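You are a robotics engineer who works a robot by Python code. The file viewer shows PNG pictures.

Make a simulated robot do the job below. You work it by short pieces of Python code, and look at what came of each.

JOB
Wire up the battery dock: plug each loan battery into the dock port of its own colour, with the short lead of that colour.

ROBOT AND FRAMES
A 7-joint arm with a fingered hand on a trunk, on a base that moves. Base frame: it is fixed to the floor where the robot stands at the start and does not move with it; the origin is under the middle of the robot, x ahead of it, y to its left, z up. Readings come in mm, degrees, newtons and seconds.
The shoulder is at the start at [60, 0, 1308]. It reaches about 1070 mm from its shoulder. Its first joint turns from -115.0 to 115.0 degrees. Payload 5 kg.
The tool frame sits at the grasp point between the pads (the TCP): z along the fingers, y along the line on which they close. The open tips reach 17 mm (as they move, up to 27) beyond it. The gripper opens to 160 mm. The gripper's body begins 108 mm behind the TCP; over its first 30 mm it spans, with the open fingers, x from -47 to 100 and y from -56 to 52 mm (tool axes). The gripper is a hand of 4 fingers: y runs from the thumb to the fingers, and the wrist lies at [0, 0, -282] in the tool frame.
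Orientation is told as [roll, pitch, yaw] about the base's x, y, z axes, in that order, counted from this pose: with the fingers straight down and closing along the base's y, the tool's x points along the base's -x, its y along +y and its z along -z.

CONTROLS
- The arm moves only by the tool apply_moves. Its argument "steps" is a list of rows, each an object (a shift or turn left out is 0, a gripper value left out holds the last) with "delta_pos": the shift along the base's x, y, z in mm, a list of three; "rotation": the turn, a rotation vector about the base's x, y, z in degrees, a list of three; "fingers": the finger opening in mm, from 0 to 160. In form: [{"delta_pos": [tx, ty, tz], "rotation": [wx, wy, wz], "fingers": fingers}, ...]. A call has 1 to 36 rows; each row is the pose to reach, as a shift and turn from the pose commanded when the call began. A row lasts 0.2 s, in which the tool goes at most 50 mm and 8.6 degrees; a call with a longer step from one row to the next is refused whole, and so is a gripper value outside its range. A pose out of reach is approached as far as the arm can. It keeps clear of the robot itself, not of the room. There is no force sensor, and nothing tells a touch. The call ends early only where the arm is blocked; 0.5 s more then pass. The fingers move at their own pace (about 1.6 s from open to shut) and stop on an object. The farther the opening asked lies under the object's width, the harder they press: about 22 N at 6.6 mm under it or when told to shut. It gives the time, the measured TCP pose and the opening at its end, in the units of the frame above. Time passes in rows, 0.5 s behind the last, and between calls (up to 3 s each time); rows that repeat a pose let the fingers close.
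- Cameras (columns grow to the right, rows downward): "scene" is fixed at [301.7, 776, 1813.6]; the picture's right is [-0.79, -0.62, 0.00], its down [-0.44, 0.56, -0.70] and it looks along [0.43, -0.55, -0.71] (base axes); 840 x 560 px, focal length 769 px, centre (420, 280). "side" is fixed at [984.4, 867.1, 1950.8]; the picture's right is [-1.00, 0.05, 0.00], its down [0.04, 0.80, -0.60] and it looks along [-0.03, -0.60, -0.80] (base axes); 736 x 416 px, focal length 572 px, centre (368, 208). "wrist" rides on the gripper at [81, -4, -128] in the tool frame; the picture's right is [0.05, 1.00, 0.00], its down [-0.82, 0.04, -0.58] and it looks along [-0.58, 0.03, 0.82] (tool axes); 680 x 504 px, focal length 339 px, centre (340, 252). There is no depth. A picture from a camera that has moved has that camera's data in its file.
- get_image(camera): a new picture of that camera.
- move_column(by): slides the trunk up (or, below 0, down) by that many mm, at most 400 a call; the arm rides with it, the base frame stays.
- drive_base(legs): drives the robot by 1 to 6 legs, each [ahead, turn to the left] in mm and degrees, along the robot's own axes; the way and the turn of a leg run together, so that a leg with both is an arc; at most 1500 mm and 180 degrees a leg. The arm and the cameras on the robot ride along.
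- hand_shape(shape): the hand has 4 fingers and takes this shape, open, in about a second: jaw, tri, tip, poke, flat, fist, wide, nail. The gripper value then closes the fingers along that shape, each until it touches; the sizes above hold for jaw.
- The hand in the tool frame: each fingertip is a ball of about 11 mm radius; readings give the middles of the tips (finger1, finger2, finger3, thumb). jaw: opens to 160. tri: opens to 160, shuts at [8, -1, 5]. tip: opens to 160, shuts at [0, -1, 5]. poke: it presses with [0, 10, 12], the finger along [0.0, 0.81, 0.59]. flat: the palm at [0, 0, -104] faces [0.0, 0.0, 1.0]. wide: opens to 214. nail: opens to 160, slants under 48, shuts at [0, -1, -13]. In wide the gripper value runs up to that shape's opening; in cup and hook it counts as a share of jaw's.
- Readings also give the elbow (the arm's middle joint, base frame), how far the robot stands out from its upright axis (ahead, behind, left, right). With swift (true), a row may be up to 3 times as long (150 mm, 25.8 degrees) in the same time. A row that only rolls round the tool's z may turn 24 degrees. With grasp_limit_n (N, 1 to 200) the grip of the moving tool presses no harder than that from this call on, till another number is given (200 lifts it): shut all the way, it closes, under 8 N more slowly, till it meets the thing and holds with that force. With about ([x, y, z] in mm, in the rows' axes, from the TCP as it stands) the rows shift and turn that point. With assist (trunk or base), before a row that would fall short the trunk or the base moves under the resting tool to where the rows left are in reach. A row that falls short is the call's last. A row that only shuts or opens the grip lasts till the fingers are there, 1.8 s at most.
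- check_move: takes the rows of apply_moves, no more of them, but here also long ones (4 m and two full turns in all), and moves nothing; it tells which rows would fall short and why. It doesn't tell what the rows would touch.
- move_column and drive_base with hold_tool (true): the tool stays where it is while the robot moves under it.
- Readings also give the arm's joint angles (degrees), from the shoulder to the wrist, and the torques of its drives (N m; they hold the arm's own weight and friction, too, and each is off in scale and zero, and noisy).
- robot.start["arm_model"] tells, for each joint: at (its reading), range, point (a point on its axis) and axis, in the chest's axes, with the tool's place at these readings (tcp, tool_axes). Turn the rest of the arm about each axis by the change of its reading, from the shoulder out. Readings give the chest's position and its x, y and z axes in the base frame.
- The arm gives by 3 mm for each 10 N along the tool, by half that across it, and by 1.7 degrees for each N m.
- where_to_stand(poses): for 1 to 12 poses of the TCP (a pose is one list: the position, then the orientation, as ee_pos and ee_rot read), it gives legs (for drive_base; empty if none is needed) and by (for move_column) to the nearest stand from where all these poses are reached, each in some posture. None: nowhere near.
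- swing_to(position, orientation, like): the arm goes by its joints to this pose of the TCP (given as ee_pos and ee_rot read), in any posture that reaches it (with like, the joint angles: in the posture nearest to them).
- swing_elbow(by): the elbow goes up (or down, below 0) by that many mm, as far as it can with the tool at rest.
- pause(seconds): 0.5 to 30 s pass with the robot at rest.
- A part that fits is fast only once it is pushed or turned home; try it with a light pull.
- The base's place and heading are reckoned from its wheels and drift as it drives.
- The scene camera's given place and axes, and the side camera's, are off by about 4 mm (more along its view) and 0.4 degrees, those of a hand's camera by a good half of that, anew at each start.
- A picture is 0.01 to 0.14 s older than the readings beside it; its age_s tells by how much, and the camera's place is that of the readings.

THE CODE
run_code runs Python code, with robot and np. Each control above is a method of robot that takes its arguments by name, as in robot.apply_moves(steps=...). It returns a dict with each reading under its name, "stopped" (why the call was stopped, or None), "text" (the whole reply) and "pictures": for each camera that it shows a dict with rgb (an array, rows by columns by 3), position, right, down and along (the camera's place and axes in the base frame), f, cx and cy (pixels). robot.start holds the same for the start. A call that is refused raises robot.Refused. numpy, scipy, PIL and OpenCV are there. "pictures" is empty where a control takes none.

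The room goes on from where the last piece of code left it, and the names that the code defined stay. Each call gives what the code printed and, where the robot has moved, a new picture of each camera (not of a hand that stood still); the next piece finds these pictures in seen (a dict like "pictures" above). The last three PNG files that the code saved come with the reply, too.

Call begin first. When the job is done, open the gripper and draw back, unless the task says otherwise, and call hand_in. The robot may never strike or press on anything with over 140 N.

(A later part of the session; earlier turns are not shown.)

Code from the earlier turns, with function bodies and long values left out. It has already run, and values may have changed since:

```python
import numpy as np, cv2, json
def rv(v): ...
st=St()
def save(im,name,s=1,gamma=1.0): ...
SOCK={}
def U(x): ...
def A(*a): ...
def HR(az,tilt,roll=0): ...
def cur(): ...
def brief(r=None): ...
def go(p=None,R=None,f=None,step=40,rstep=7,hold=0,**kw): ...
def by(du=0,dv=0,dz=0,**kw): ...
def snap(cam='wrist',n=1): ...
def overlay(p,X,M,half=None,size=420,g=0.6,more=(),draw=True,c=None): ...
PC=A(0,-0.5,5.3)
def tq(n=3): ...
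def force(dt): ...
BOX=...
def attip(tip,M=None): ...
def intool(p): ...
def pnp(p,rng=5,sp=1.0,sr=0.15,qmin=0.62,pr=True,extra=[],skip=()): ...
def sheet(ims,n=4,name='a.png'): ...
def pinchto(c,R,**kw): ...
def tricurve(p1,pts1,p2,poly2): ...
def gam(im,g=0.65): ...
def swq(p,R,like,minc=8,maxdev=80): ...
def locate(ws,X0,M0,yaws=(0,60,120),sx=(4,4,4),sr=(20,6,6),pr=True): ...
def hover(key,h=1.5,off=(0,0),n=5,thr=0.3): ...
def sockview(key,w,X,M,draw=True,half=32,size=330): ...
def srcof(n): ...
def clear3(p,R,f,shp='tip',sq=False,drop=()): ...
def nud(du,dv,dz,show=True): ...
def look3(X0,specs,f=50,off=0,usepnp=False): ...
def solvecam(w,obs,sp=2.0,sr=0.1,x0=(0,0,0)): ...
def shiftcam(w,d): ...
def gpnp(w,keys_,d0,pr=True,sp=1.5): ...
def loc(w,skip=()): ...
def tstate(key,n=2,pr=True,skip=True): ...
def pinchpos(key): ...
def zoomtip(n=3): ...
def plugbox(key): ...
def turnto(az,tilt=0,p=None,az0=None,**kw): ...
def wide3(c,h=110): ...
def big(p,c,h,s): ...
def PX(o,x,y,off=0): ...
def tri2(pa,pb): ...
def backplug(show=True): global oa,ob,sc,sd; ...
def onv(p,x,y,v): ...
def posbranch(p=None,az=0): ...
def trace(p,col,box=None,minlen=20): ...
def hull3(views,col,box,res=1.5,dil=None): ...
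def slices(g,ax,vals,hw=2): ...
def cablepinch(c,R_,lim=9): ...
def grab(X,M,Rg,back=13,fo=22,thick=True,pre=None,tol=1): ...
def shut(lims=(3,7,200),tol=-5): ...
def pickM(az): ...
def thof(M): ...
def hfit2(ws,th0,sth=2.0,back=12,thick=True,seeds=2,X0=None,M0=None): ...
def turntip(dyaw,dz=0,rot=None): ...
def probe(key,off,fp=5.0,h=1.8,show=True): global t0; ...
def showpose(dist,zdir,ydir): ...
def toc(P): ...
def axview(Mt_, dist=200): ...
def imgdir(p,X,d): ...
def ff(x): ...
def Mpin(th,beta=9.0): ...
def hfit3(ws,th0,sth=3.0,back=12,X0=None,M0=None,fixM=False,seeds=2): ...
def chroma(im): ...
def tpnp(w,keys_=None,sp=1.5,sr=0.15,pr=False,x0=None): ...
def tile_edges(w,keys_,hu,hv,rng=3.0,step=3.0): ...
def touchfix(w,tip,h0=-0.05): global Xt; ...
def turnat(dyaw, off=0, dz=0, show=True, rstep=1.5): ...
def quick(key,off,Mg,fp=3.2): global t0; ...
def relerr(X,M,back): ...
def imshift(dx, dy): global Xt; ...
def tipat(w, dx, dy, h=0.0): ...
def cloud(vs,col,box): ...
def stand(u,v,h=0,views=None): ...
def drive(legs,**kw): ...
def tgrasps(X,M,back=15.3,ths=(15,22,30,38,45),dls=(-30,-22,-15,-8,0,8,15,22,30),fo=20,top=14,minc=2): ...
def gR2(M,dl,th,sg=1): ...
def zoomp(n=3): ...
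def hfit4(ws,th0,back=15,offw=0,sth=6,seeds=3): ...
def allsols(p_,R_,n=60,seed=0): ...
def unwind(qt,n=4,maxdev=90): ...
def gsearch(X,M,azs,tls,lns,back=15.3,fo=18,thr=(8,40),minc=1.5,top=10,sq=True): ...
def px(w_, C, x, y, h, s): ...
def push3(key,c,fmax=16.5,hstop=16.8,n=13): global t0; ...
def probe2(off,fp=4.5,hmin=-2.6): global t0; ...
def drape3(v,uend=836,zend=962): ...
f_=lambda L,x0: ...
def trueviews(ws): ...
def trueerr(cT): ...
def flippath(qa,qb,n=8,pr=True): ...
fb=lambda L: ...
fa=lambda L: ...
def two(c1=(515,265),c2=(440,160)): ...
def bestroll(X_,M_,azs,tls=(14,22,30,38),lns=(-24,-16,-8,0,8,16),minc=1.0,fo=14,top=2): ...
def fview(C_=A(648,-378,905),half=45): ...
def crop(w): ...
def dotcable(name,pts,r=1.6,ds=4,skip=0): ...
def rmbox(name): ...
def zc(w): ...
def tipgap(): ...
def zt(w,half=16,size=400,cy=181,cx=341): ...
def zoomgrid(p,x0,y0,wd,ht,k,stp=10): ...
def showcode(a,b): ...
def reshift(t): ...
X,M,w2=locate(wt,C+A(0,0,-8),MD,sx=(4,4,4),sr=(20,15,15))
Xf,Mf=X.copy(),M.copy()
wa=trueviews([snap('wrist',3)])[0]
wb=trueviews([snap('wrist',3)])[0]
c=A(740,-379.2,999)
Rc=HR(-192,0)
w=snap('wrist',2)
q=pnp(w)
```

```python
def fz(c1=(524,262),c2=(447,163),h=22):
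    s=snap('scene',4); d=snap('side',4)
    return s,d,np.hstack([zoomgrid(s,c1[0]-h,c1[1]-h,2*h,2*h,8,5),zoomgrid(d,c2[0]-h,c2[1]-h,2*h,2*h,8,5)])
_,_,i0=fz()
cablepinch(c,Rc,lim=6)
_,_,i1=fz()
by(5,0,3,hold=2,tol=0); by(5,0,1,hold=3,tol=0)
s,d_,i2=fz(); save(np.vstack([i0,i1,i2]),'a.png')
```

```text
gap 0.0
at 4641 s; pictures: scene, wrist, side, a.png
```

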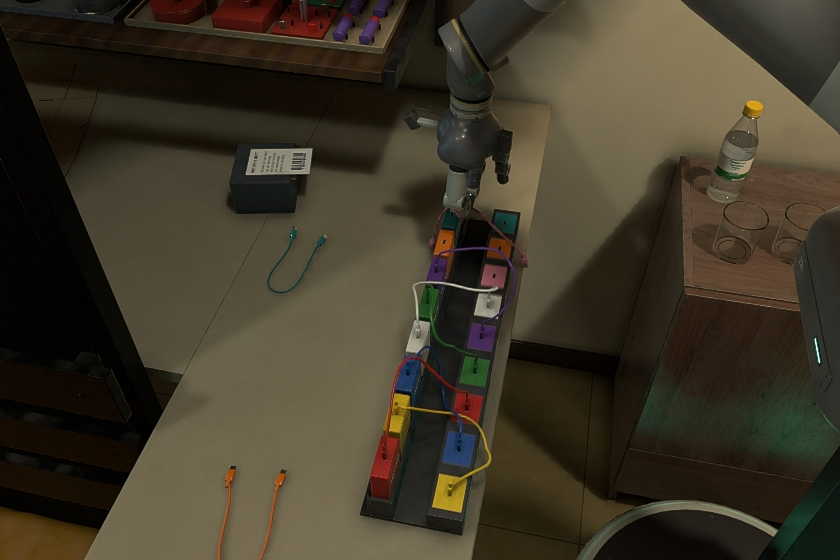

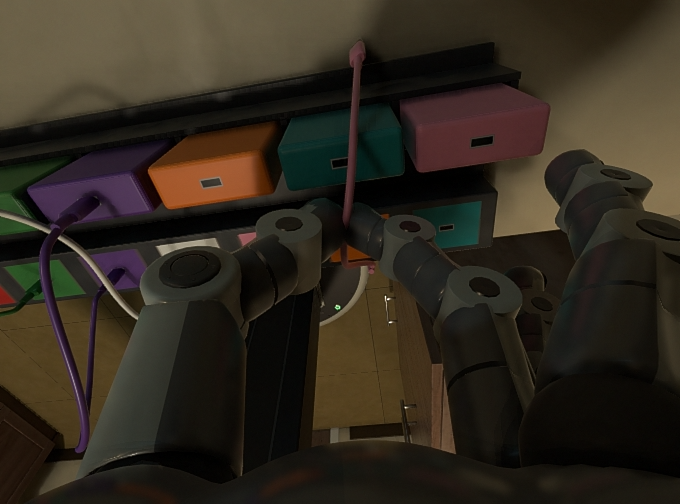

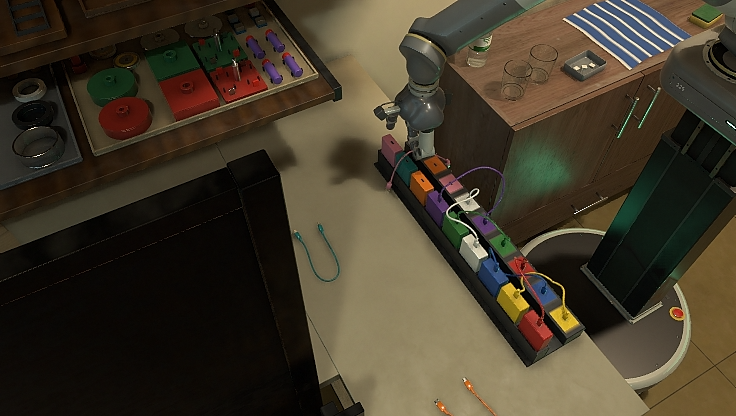

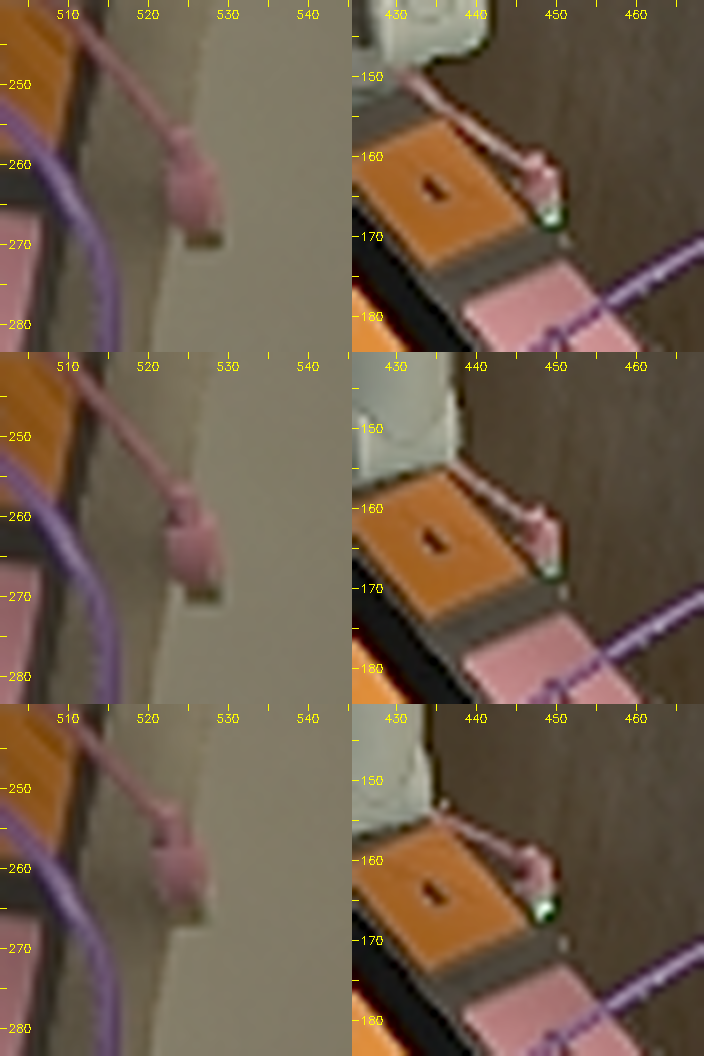

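```python
by(2,0,0,hold=2,tol=0)
go(f=8,hold=3,tol=0); go(f=22,hold=3,tol=0,grasp_limit_n=200); by(0,0,80,step=12,tol=0,hold=2)
s,d_,i3=fz(); save(i3,'b.png')
turnto(0,5,p=A(660,-400,1100)); go(A(620,-390,1070),HR(0,10),f=50,step=30); go(A(585,-390,985),HR(0,15),step=25)
C=A(644,-386,890)
ws=look3(C,[(0,18,215),(35,18,215)]); brief()
wt=trueviews(ws)
X,M,w2=locate(wt,C+A(0,0,-8),Mf,yaws=(0,40,-40),sx=(4,4,4),sr=(20,10,10))
ims=[overlay(w,X,M,size=400,half=45) for w in w2]; sheet(ims,2)
```

```text
every row is in reach
every row is in reach
t 4658.1 at [ 607.9 -412.8  935. ] err [1.3 0.8 1.6] rerr [-0.1 -0.1 -0.1] gap 49.5 q [  80   60   34  109  -40   24 -160] elb [ 311. -421. 1522.] 
tpnp [-0.76 -0.59 -0.73 -0.14  0.14  0.08] 125 rms 0.17
tpnp [ 0.44 -0.28  0.31 -0.03  0.31 -0.04] 126 rms 0.14
locate s 0.65 X [ 649.4 -387.1  887.2] lean [1.4 0.6] yaw 87.4 ray res [0.11, 0.11] alt yaw [' 87.4', ' 87.4']
at 4658 s; pictures: scene, wrist, side, b.png, a.png
```

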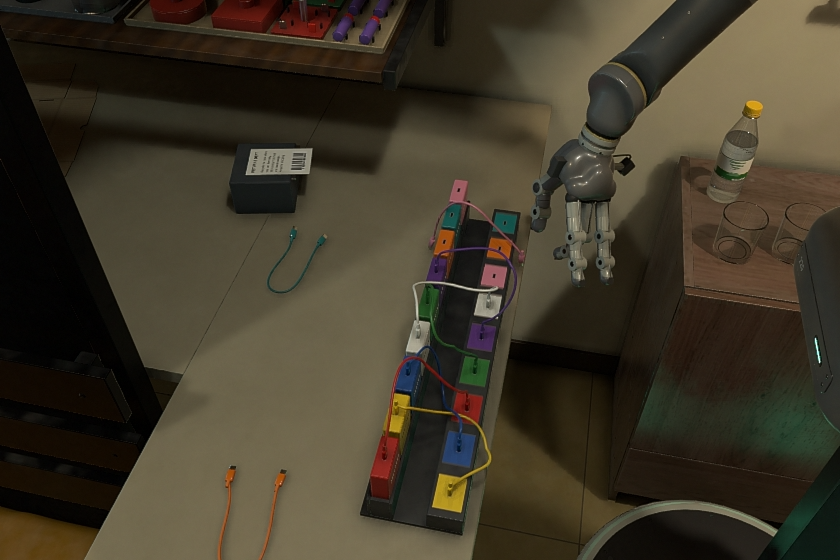

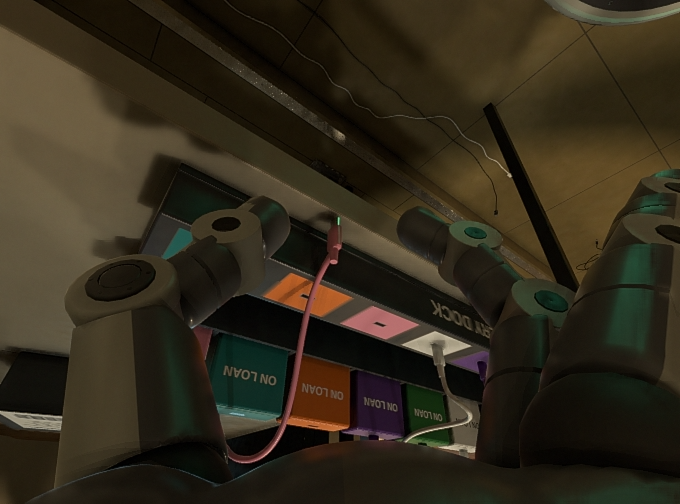

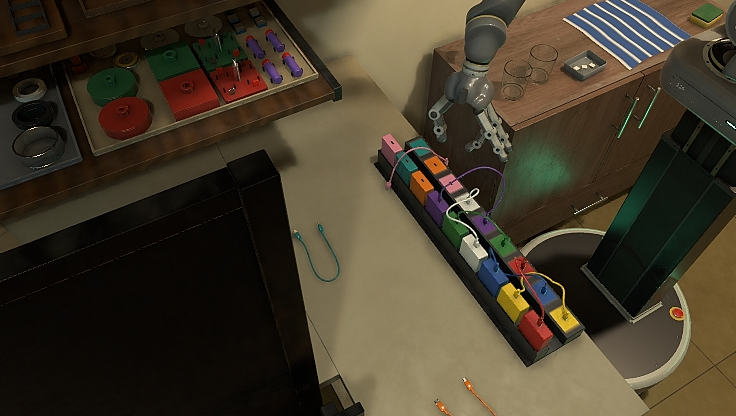

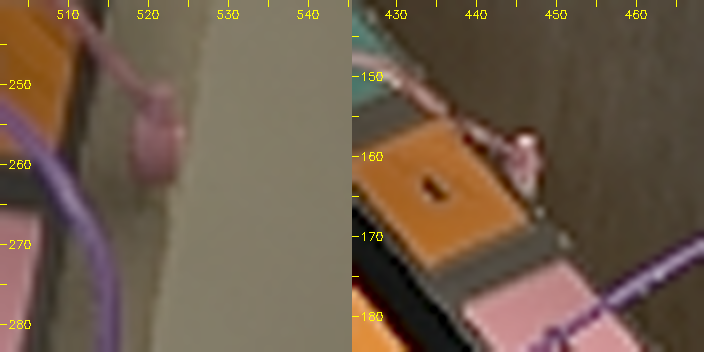

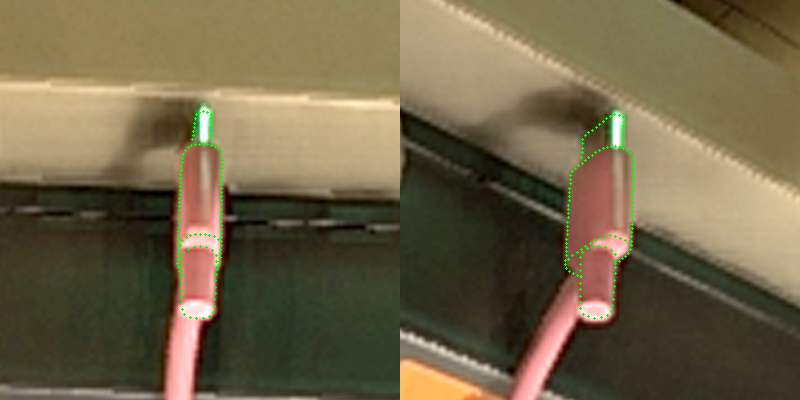

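```python
Rs=gsearch(X,M,range(-4,30,2),range(12,46,3),range(-14,13,2),thr=(12,40),minc=1.0,fo=16,top=10)
```

```text
0 az -2 tl 33 ln -8 th 35 side 1 roll 1 (1.5, 'thnail', 'bar') (1.7, 'thnail', 'bar') [  86.   69.   35.  115.  -24.   -4. -137.] 0.0
1 az -2 tl 30 ln -8 th 32 side 1 roll 1 (2.1, 'thnail', 'bar') (2.3, 'f3s', 'bar') [  82.   67.   33.  114.  -23.   -2. -135.] 0.0
2 az -2 tl 27 ln -8 th 29 side 1 roll 1 (2.8, 'thnail', 'bar') (1.2, 'f3s', 'bar') [  79.   65.   31.  113.  -23.    1. -133.] 0.0
3 az -2 tl 24 ln -8 th 26 side 1 roll 1 (3.2, 'th', 'bar') (0.2, 'f3s', 'bar') [  75.   63.   29.  112.  -23.    4. -131.] 0.0
4 az -2 tl 36 ln -6 th 38 side -1 roll -1 (1.3, 'thnail', 'bar') (1.4, 'f3s', 'bar') [  87.   70.   35.  117.  -23.  -10. -137.] 0.0
5 az -2 tl 33 ln -6 th 35 side -1 roll -1 (1.8, 'thnail', 'bar') (0.4, 'f3s', 'bar') [  83.   67.   33.  116.  -22.   -8. -134.] 0.0
6 az -4 tl 30 ln -8 th 32 side 1 roll -1 (2.5, 'f2nail', 'bar') (2.3, 'f3s', 'bar') [  81.   66.   32.  115.  -22.   -4. -133.] 0.0
7 az -4 tl 27 ln -8 th 29 side 1 roll -1 (3.0, 'f2nail', 'bar') (1.2, 'f3s', 'bar') [  78.   64.   30.  114.  -22.   -1. -130.] 0.0
8 az -4 tl 33 ln -8 th 35 side 1 roll -1 (2.1, 'f2nail', 'bar') (2.0, 'f2nail', 'bar') [  85.   68.   34.  116.  -22.   -6. -135.] 0.0
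9 az -4 tl 36 ln -8 th 38 side 1 roll -1 (1.5, 'thnail', 'bar') (1.6, 'thnail', 'bar') [  88.   71.   36.  116.  -23.   -8. -138.] 0.0
at 4658 s; pictures: none, as the robot has not moved
```

```python
ims=[]
Rg=HR(2,22)@rv([-8,0,0]); cgT=X-M[:,0]*15.0
print(clear3(cgT-Rg@PC,Rg,16),clear3(cgT-Rg@PC,Rg,3,sq=True))
pinchto(cgT+A(-45,0,15),Rg,f=17,step=15,hold=3); brief()
e,q=trueerr(cgT); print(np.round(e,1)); ims.append(overlay(q,X,M,size=400,half=45))
offs=q['position']-snap('wrist',1)['position']; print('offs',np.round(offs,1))
pinchto(cgT-offs+A(-16,0,1),Rg,step=8,hold=3,tol=0); e,q=trueerr(cgT); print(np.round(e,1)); ims.append(overlay(q,X,M,size=400,half=45)); brief()
sheet(ims,2); print(srcof('trueerr'))
```

```text
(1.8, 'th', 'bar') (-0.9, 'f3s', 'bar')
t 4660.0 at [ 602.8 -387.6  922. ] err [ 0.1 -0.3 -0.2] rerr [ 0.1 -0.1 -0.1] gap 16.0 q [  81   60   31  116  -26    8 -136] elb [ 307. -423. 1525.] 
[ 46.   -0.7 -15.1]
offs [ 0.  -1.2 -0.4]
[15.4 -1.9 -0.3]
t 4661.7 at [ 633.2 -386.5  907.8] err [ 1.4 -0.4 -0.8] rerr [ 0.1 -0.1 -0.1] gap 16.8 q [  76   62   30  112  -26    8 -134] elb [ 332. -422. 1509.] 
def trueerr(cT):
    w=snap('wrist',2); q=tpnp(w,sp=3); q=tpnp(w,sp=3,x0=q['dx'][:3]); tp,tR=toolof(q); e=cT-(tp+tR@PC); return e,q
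at 4662 s; pictures: scene, wrist, side, a.png
```

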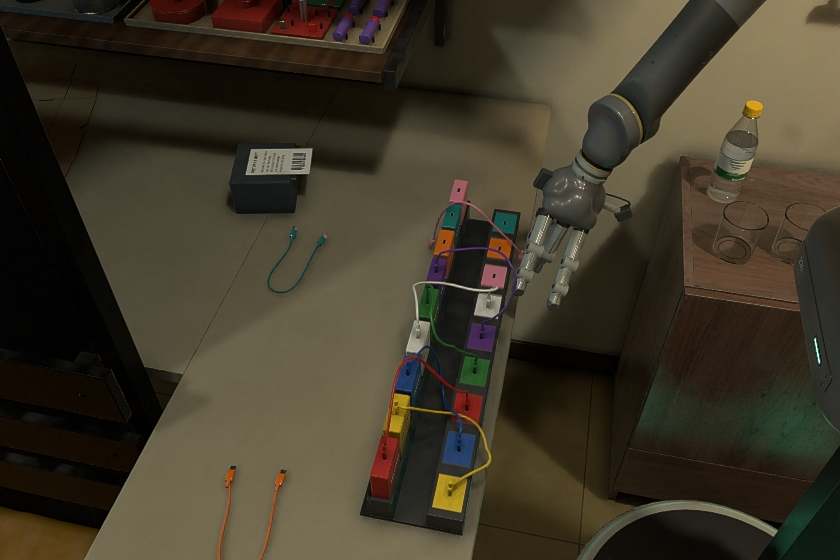

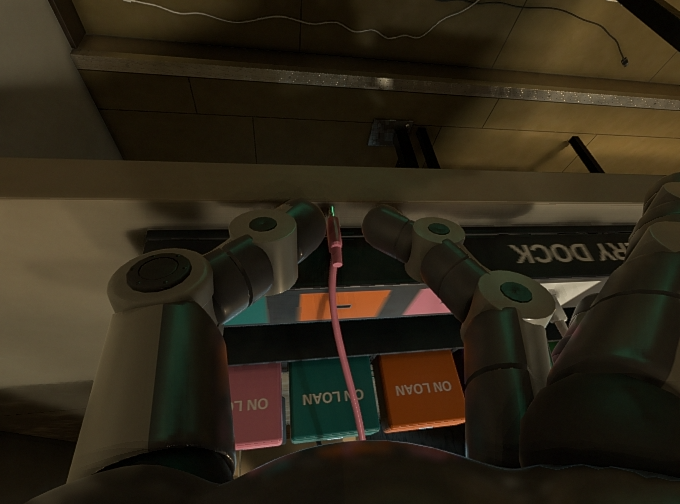

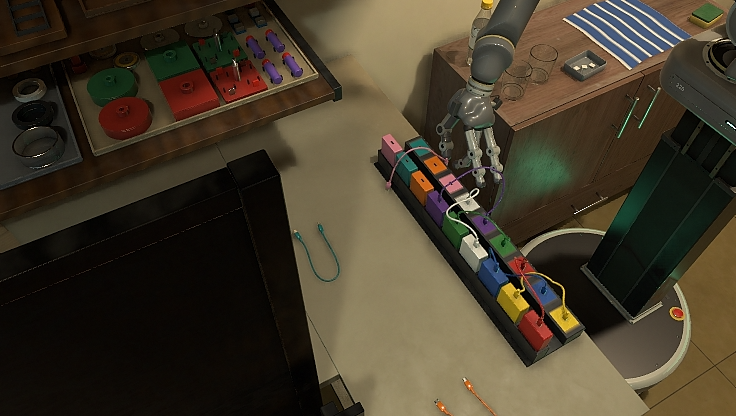

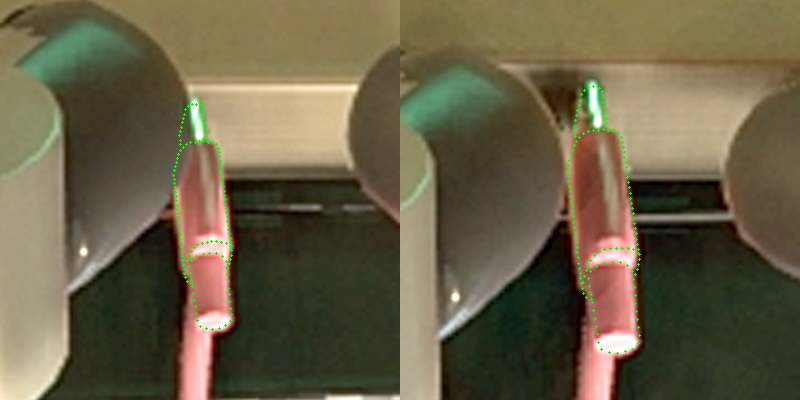

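```python
ims=[]
Rg=HR(4,23)@rv([-8,0,0]); print(clear3(cgT-Rg@PC,Rg,15),clear3(cgT-Rg@PC,Rg,3,sq=True))
t0=tq(3)
pc_=cur()[0]+cur()[1]@PC
pinchto(pc_+e+A(-6,0,0),Rg,f=15,step=5,hold=3,tol=-2); e,q=trueerr(cgT); print(np.round(e,1))
by(*e,hold=3,tol=-2,step=4); e,q=trueerr(cgT); print(np.round(e,1),np.round(force(tq(3)-t0),1)); ims.append(overlay(q,X,M,size=400,half=45))
if np.linalg.norm(e)>0.9:
    by(*(0.8*e),hold=3,tol=-2); e,q=trueerr(cgT); print(np.round(e,1))
ims.append(zc(snap('wrist',2)))
go(f=4,hold=5,tol=-5,grasp_limit_n=3); print('gap',st.r['finger_gap'],tipgap()); ims.append(zc(snap('wrist',2)))
go(f=0,hold=3,tol=-5,grasp_limit_n=7); print('gap',st.r['finger_gap'],tipgap()); w=snap('wrist',3); ims.append(zc(w))
Xa,Ma=hfit4([w],24); sheet(ims,4)
```

```text
(1.2, 'th', 'bar') (-0.5, 'f3s', 'bar')
[ 6.9  0.5 -1. ]
[ 1.6  0.3 -1.1] [-3.4 -0.6  0.2]
[1.2 0.4 0.2]
gap 7.1 28.0
gap 6.1 25.4
  0.474 th 25.5 side -3.4 roll -4.7 pinch in plug [-13.8  -1.3  -0.7] tip [ 8.3 -2.7 24.2]
  0.474 th 26.4 side -3.5 roll -4.4 pinch in plug [-13.8  -1.3  -0.7] tip [ 8.6 -2.7 24.1]
  0.474 th 26.6 side -3.5 roll -4.8 pinch in plug [-13.9  -1.5  -0.7] tip [ 8.5 -2.7 24.3]
at 4670 s; pictures: scene, wrist, side, a.png
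```

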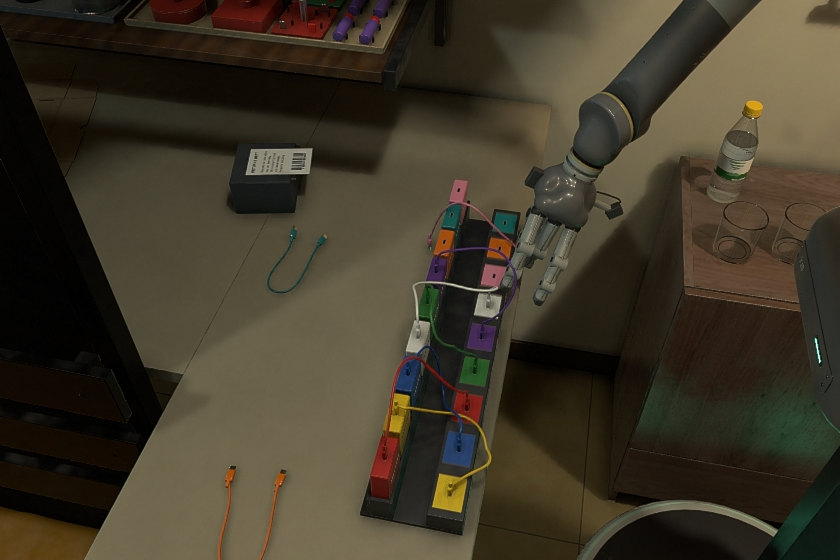

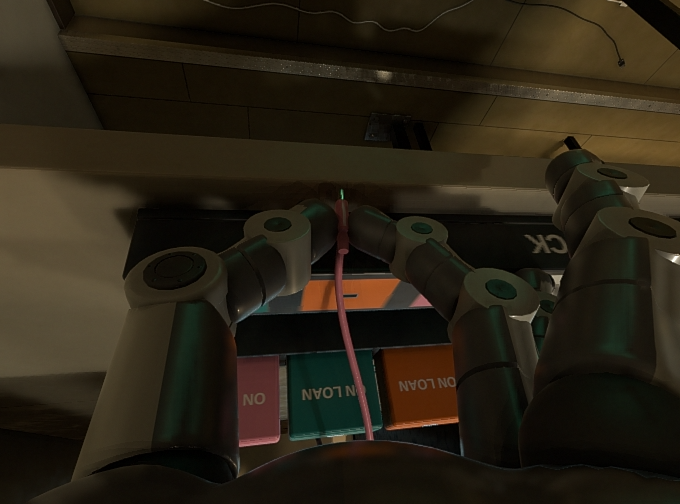

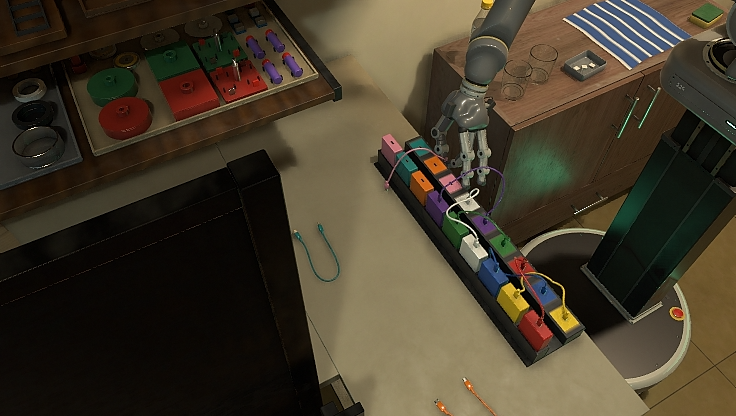

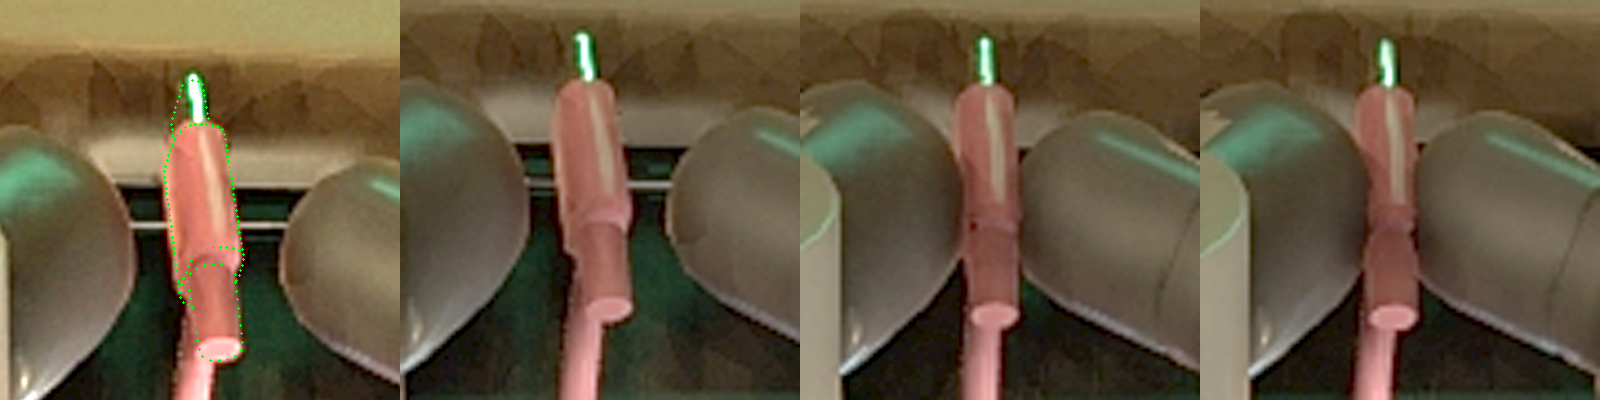

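```python
ims=[]; ws=[]
by(-6,0,10,step=5,tol=-5,hold=1)
go(f=0,hold=3,tol=-5,grasp_limit_n=200); print(st.r['finger_gap'],tipgap()); w=snap('wrist',3); ims.append(zc(w)); ws.append(w)
go(A(622,-392,970),HR(4,20),step=10,tol=0); go(A(612,-400,1050),HR(2,12),step=12); go(A(630,-400,1130),HR(0,5),step=12); go(A(630,-395,1200),HR(0,0),step=12,hold=2); w=snap('wrist',3); ims.append(zc(w)); ws.append(w)
go(A(590,-380,1190),HR(0,0),step=12,hold=4); w=snap('wrist',3); ims.append(zc(w)); ws.append(w)
Xt,Mt=hfit4(ws[:1],25,back=14); ims+=[overlay(intool(w),Xt,Mt,size=400,half=35) for w in ws]; sheet(ims,3); brief()
```

```text
3.5 24.3
  0.452 th 27.9 side -4.6 roll -4.0 pinch in plug [-14.2  -1.3  -0.4] tip [ 9.  -2.5 24.2]
  0.452 th 28.1 side -4.6 roll -3.7 pinch in plug [-14.3  -1.4  -0.4] tip [ 9.  -2.5 24.2]
  0.448 th 24.5 side -4.4 roll -3.8 pinch in plug [-13.2   0.1  -0.7] tip [ 8.7 -2.6 23.2]
t 4681.6 at [ 588.8 -380.1 1190.9] err [-1.2 -0.1  0.9] rerr [-0.1 -0.2  0. ] gap 3.5 q [  63   20   27  116  -27   54 -133] elb [ 321. -216. 1713.]
at 4683 s; pictures: scene, wrist, side, a.png
```

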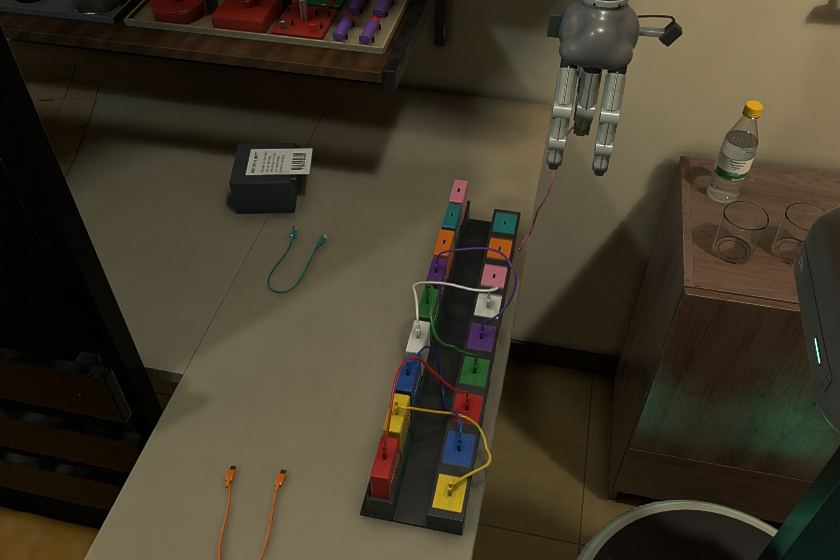

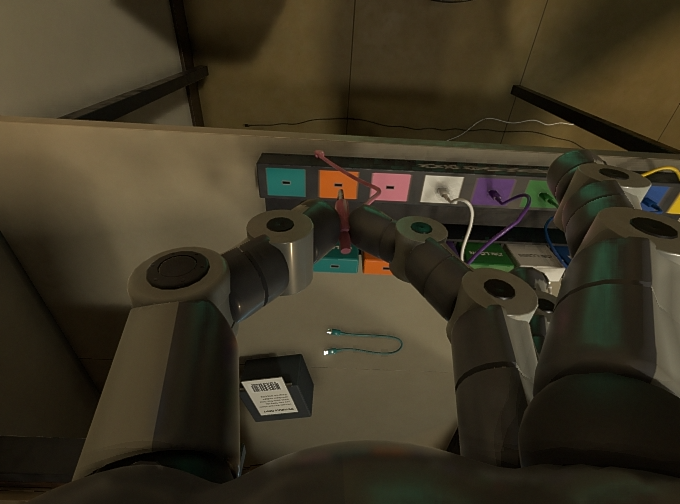

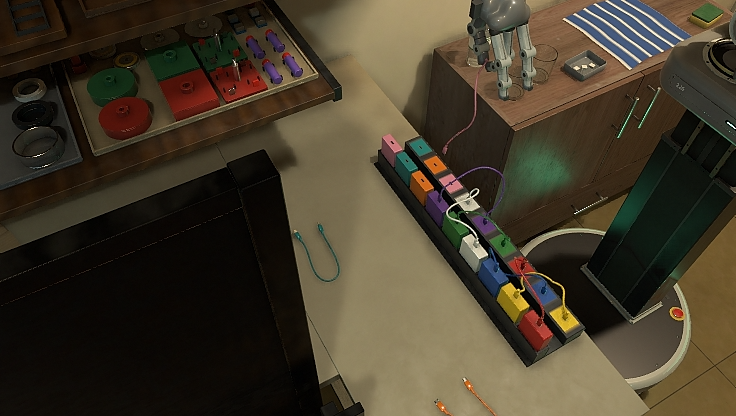

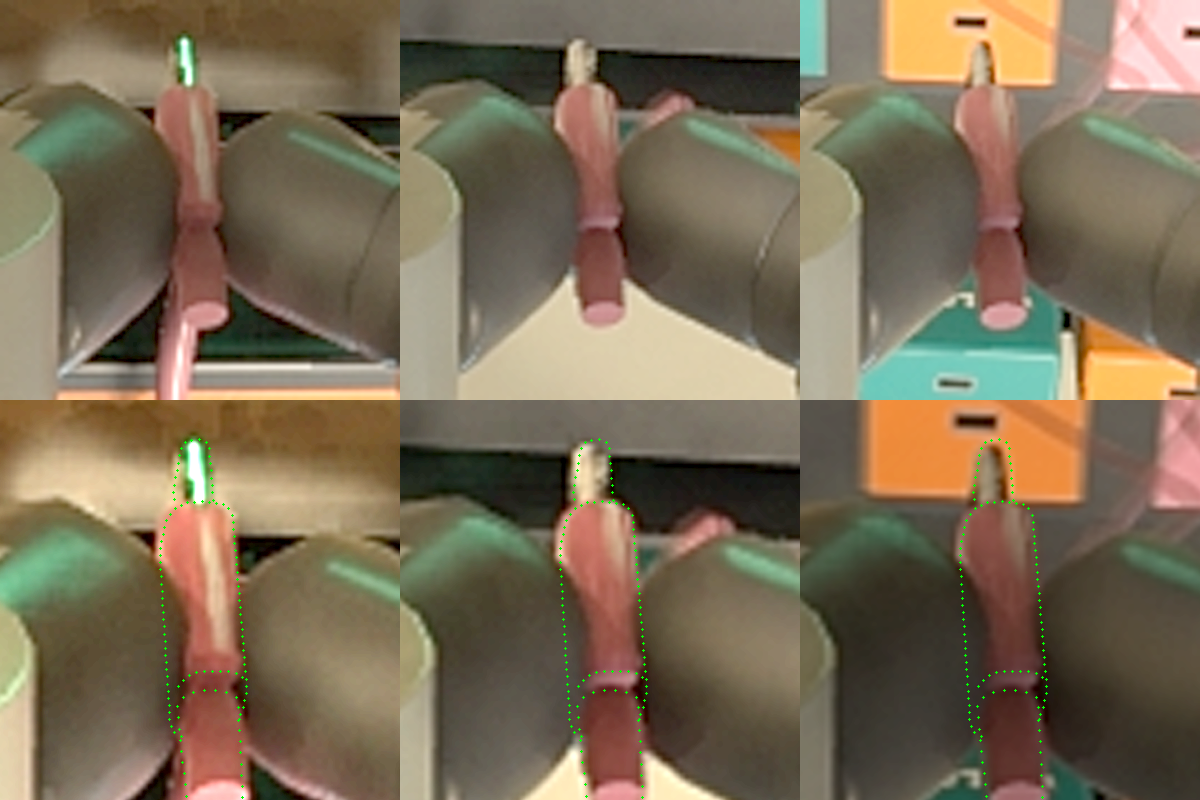

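```python
key='Ppink'; sk=SOCK[key]; LOC=None
Xt,Mt=hfit4(ws,26,back=14)
go(A(555,-350,1150),HR(0,0),step=20); go(A(550,-335,1080),HR(0,0),step=20); turnto(-270,10,p=A(560,-330,1050)); brief()
MP=pickM(90); ML=rv([0,-2,0])@MP
for h in (0,-4):
    p_,R_=attip(sk+A(0,0,h),ML); print(clear3(p_,R_,0,sq=True))
p_,R_=attip(sk+A(0,0,40),ML); print(p_,clear3(p_,R_,0,sq=True))
go(A(580,-325,1000),R_,step=20); go(A(635,-324,985),R_,step=12,hold=2); w=snap('wrist',3); ims=[overlay(intool(w),Xt,Mt,size=400,half=35)]
for uu in (660,675,686): print(uu,clear3(A(uu,-324,975),R_,0,sq=True))
sheet(ims,1); brief()
```

```text
0.465 th 25.5 side -5.3 roll -4.2 pinch in plug [-13.8  -0.5  -0.6] tip [ 8.7 -2.9 23.8]
  0.465 th 25.5 side -5.2 roll -4.2 pinch in plug [-14.2  -1.2  -0.5] tip [ 8.3 -2.9 24.5]
  0.463 th 25.7 side -5.5 roll -4.8 pinch in plug [-13.9  -0.7  -0.5] tip [ 8.6 -2.9 24. ]
every row is in reach
every row is in reach
every row is in reach
t 4699.6 at [ 559.  -330.1 1050.5] err [-1.  -0.1  0.5] rerr [-0.2  0.  -0.1] gap 1.8 q [  6  42 -43 122  38  54  80] elb [ 506. -134. 1631.] 
(2.9, 'thnail', 'bar')
(-1.1, 'thnail', 'bar')
[ 686.71 -316.35  982.72] (33.1, 'th', 'bats')
660 (35.1, 'thnail', 'bar')
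675 (35.1, 'thnail', 'bar')
686 (27.9, 'th', 'bats')
t 4702.6 at [ 636.2 -323.5  985.1] err [1.2 0.5 0.1] rerr [-0.1  0.  -0.1] gap 1.8 q [ 16  60 -33  97  29  76  80] elb [ 561. -192. 1526.]
at 4704 s; pictures: scene, wrist, side, a.png
```

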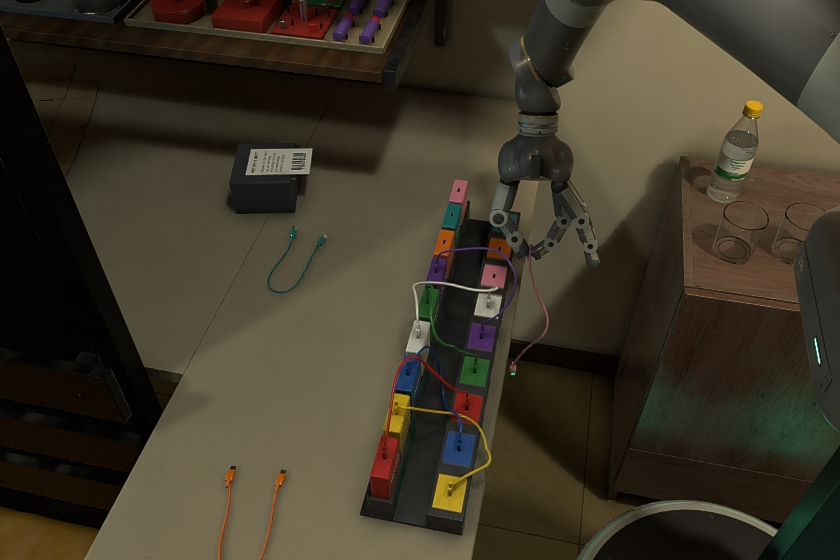

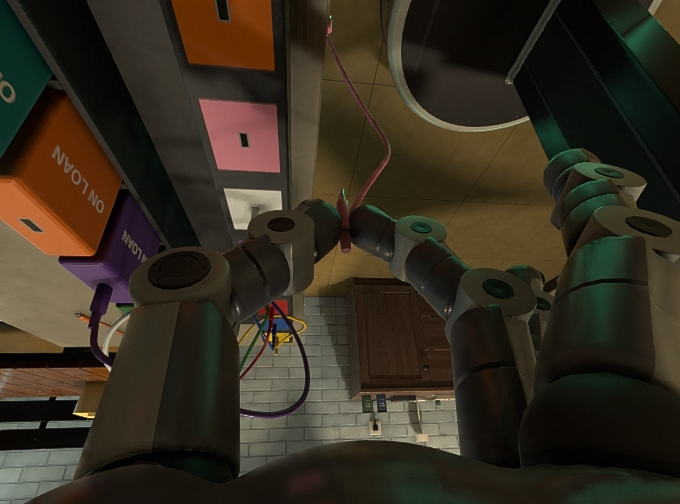

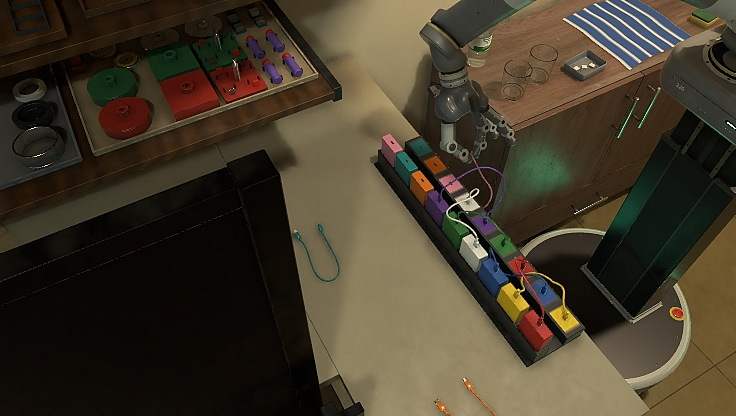

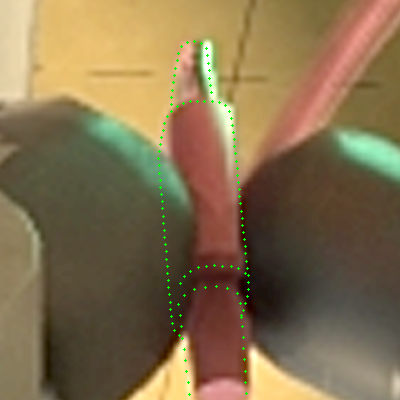

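```python
ims=[]; ws=[]
for tp_ in (A(660,sk[1],948),A(684,sk[1],934)):
    p_,R_=attip(tp_,ML); go(p_,R_,step=8,hold=3,tol=0); w=snap('wrist',4); ws.append(w); ims.append(zc(w))
w1=tpnp(w,sp=3,pr=True); w1=tpnp(w,sp=3,x0=w1['dx'][:3],pr=True); d0=w1['dx'][:3]
def LOC(w,skip): return tpnp(w,x0=d0,sp=3)
Xn,Mn=hfit4(ws,26,back=14); ims+=[overlay(intool(w),Xn,Mn,size=400,half=35) for w in ws]
print(st.r['finger_gap'],tipgap()); q=pnp(w); print(np.round(q['position']-w['position'],1))
sheet(ims,2)
```

```text
tpnp [ 1.71 -0.46 -0.41 -0.09 -0.03 -0.05] 178 rms 0.14
tpnp [ 1.72 -0.47 -0.44 -0.09 -0.03 -0.05] 178 rms 0.12
  0.439 th 25.5 side -4.9 roll -4.3 pinch in plug [-13.9  -1.1  -0.5] tip [ 8.5 -2.3 24.4]
  0.439 th 25.6 side -4.7 roll -4.4 pinch in plug [-14.2  -1.5  -0.4] tip [ 8.3 -2.3 24.8]
  0.439 th 25.5 side -4.9 roll -4.2 pinch in plug [-13.9  -1.   -0.5] tip [ 8.6 -2.3 24.3]
1.8 24.5
pnp [ 1.62 -0.4  -0.79 -0.05 -0.05  0.01] n 2 good 2 med 0.02
[ 1.6 -0.4 -0.8]
at 4710 s; pictures: scene, wrist, side, a.png
```

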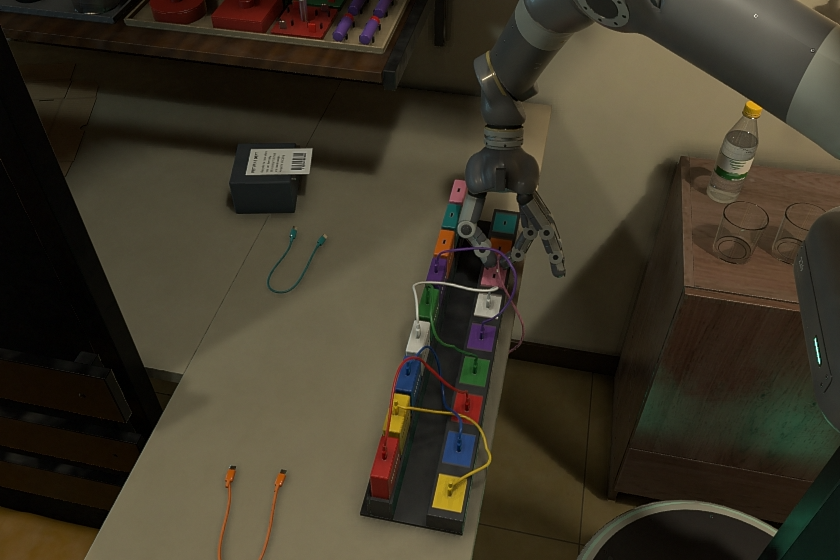

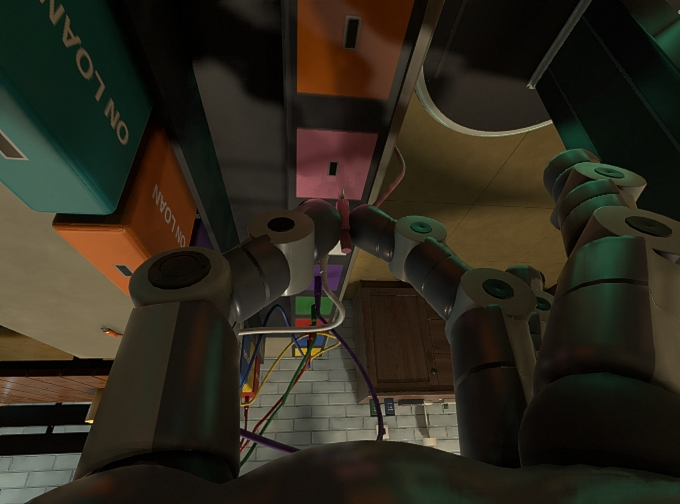

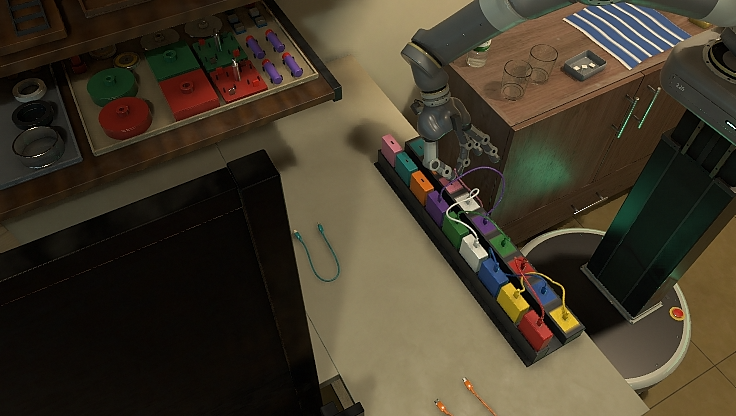

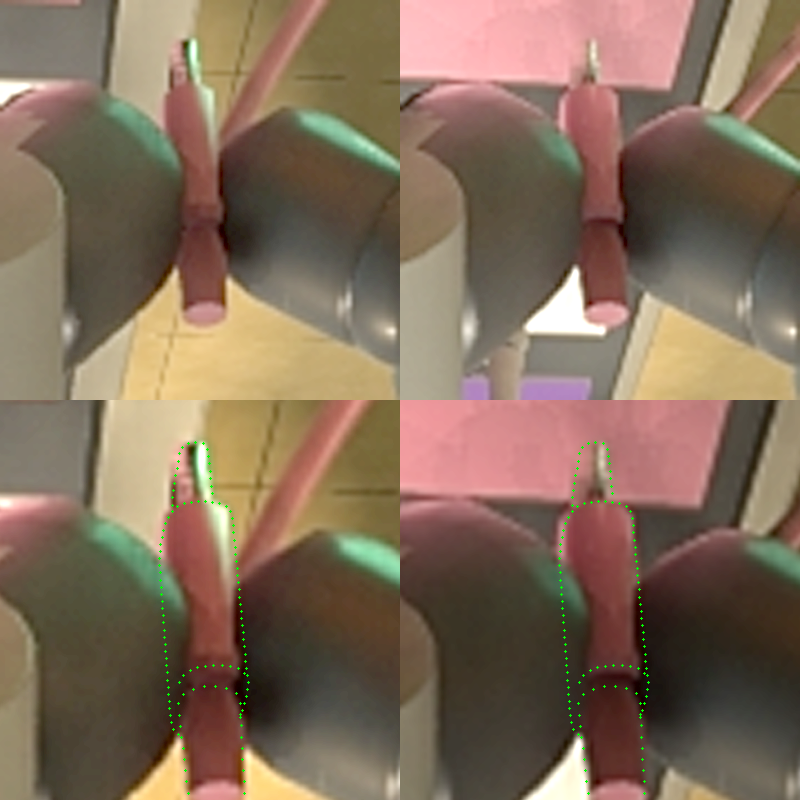

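```python
ims=[]
Xt,Mt=Xn+A(0,-0.15,0),Mn
SV={k:BOX.pop(k) for k in list(BOX) if k.startswith('archW')}
MP=pickM(90); ML=rv([0,-1,0])@MP
p_,R_=attip(sk+A(0,0,7)-d0,ML); go(p_,R_,step=6,hold=3,tol=0)
w,X_,M_,tip=hover(key,h=3.2,n=4); ims.append(sockview(key,w,X_,M_,True))
t0=tq(3)
for i in range(9):
    lat=np.clip(-tip[:2]*0.4,-0.3,0.3)
    F,tip=nud(round(lat[0],2),round(lat[1],2),-0.9)
    if F[2]>2.2 or tip[2]<-2.5: break
sheet(ims,4)
```

```text
tip [-1.59  0.39  8.06]  lean [-1.  -0.1] yaw -0.2 pinch h 29.0 n 190
  tip [ 1.32 -0.26  2.45]  lean [-1.  -0.2] yaw -0.2 pinch h 23.4 n 164
  tip [-0.94 -0.9   3.67]  lean [-1.  -0.1] yaw -0.2 pinch h 24.6 n 167
  tip [0.05 0.08 2.9 ]  lean [-1.1 -0.1] yaw -0.2 pinch h 23.9 n 165
cmd -0.02 -0.03 -0.9 F [ 0.3 -0.1 -0.4]  tip [0.13 0.04 1.75]  lean [-1.  -0.1] yaw -0.2 pinch h 22.7 n 168
cmd -0.05 -0.02 -0.9 F [ 0.2 -0.1 -0.5]  tip [-0.    0.93  1.64]  lean [-1.  -0.1] yaw -0.2 pinch h 22.6 n 164
cmd 0.0 -0.3 -0.9 F [ 0.2 -0.3  2.2]  tip [0.1  0.72 0.52]  lean [-1.1 -0.1] yaw -0.2 pinch h 21.5 n 165
at 4721 s; pictures: scene, wrist, side, a.png
```

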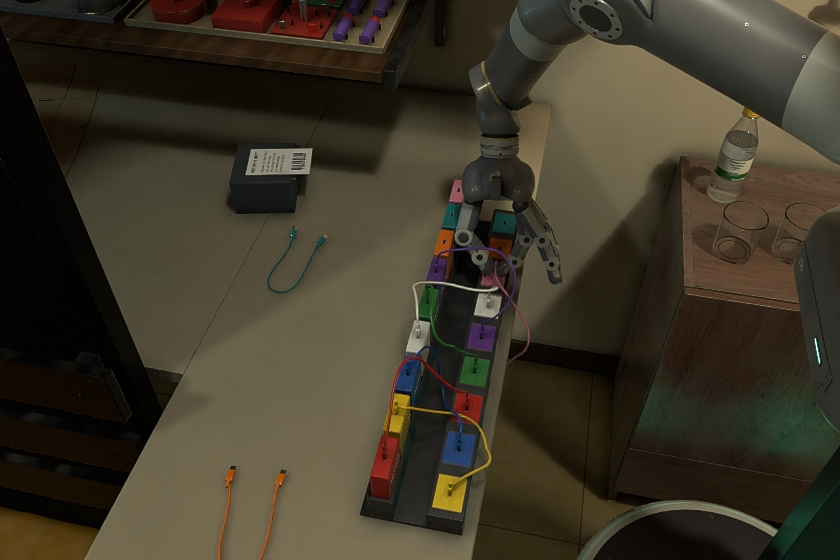

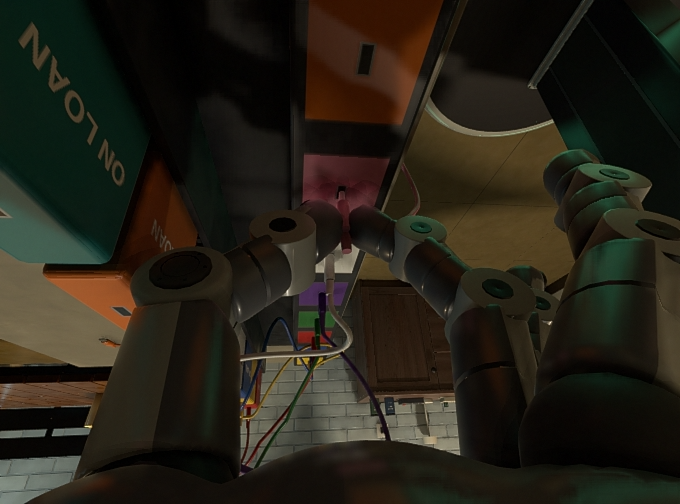

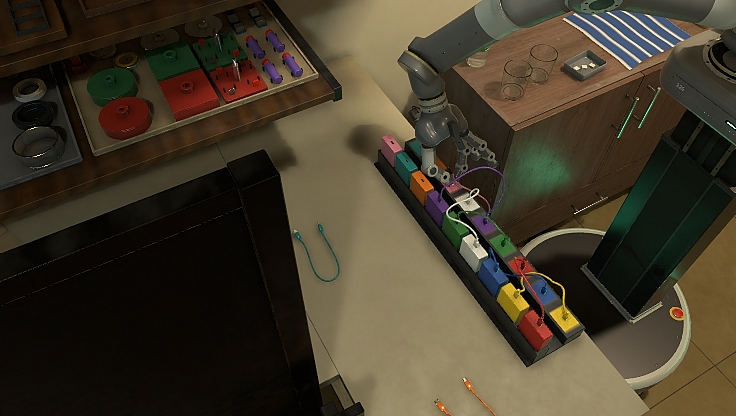

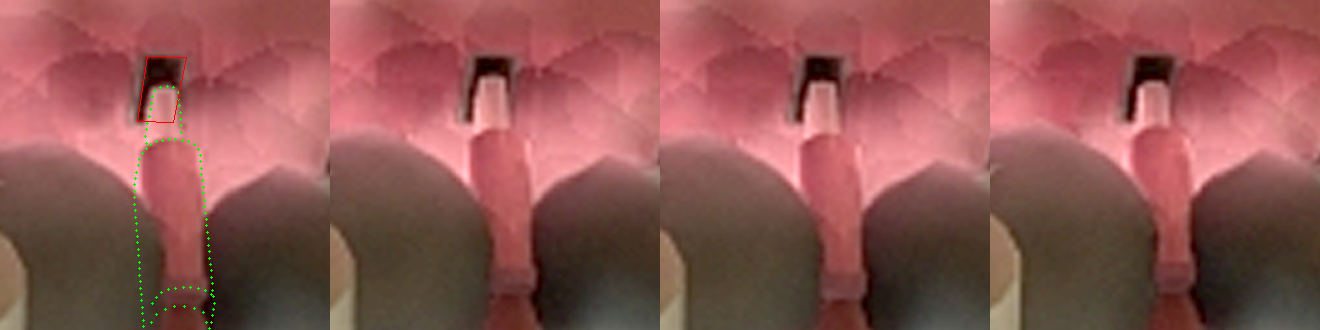

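```python
ims=[]
w,X_,M_,tip=tstate(key,n=4); ims.append(sockview(key,w,X_,M_,True)); ims.append(zt(w,size=330,half=16,cy=195))
touchfix(w,tip)
w,X_,M_,tip=tstate(key,n=4); ims.append(sockview(key,w,X_,M_,True))
by(0,0,3,hold=2,tol=-10); w,X_,M_,tip=tstate(key,n=4); ims.append(sockview(key,w,X_,M_,True))
sheet(ims,4)
```

```text
tip [0.1  0.69 0.53]  lean [-1.1 -0.1] yaw -0.2 pinch h 21.5 n 165
rayshift 0.93 pinch in plug [-14.4  -1.7  -1. ]
  tip [-0.01  1.41 -0.06]  lean [-1.1 -0.1] yaw -0.2 pinch h 21.5 n 165
  tip [0.08 1.06 2.05]  lean [-1.1 -0.1] yaw -0.2 pinch h 23.6 n 167
at 4722 s; pictures: scene, wrist, side, a.png
```

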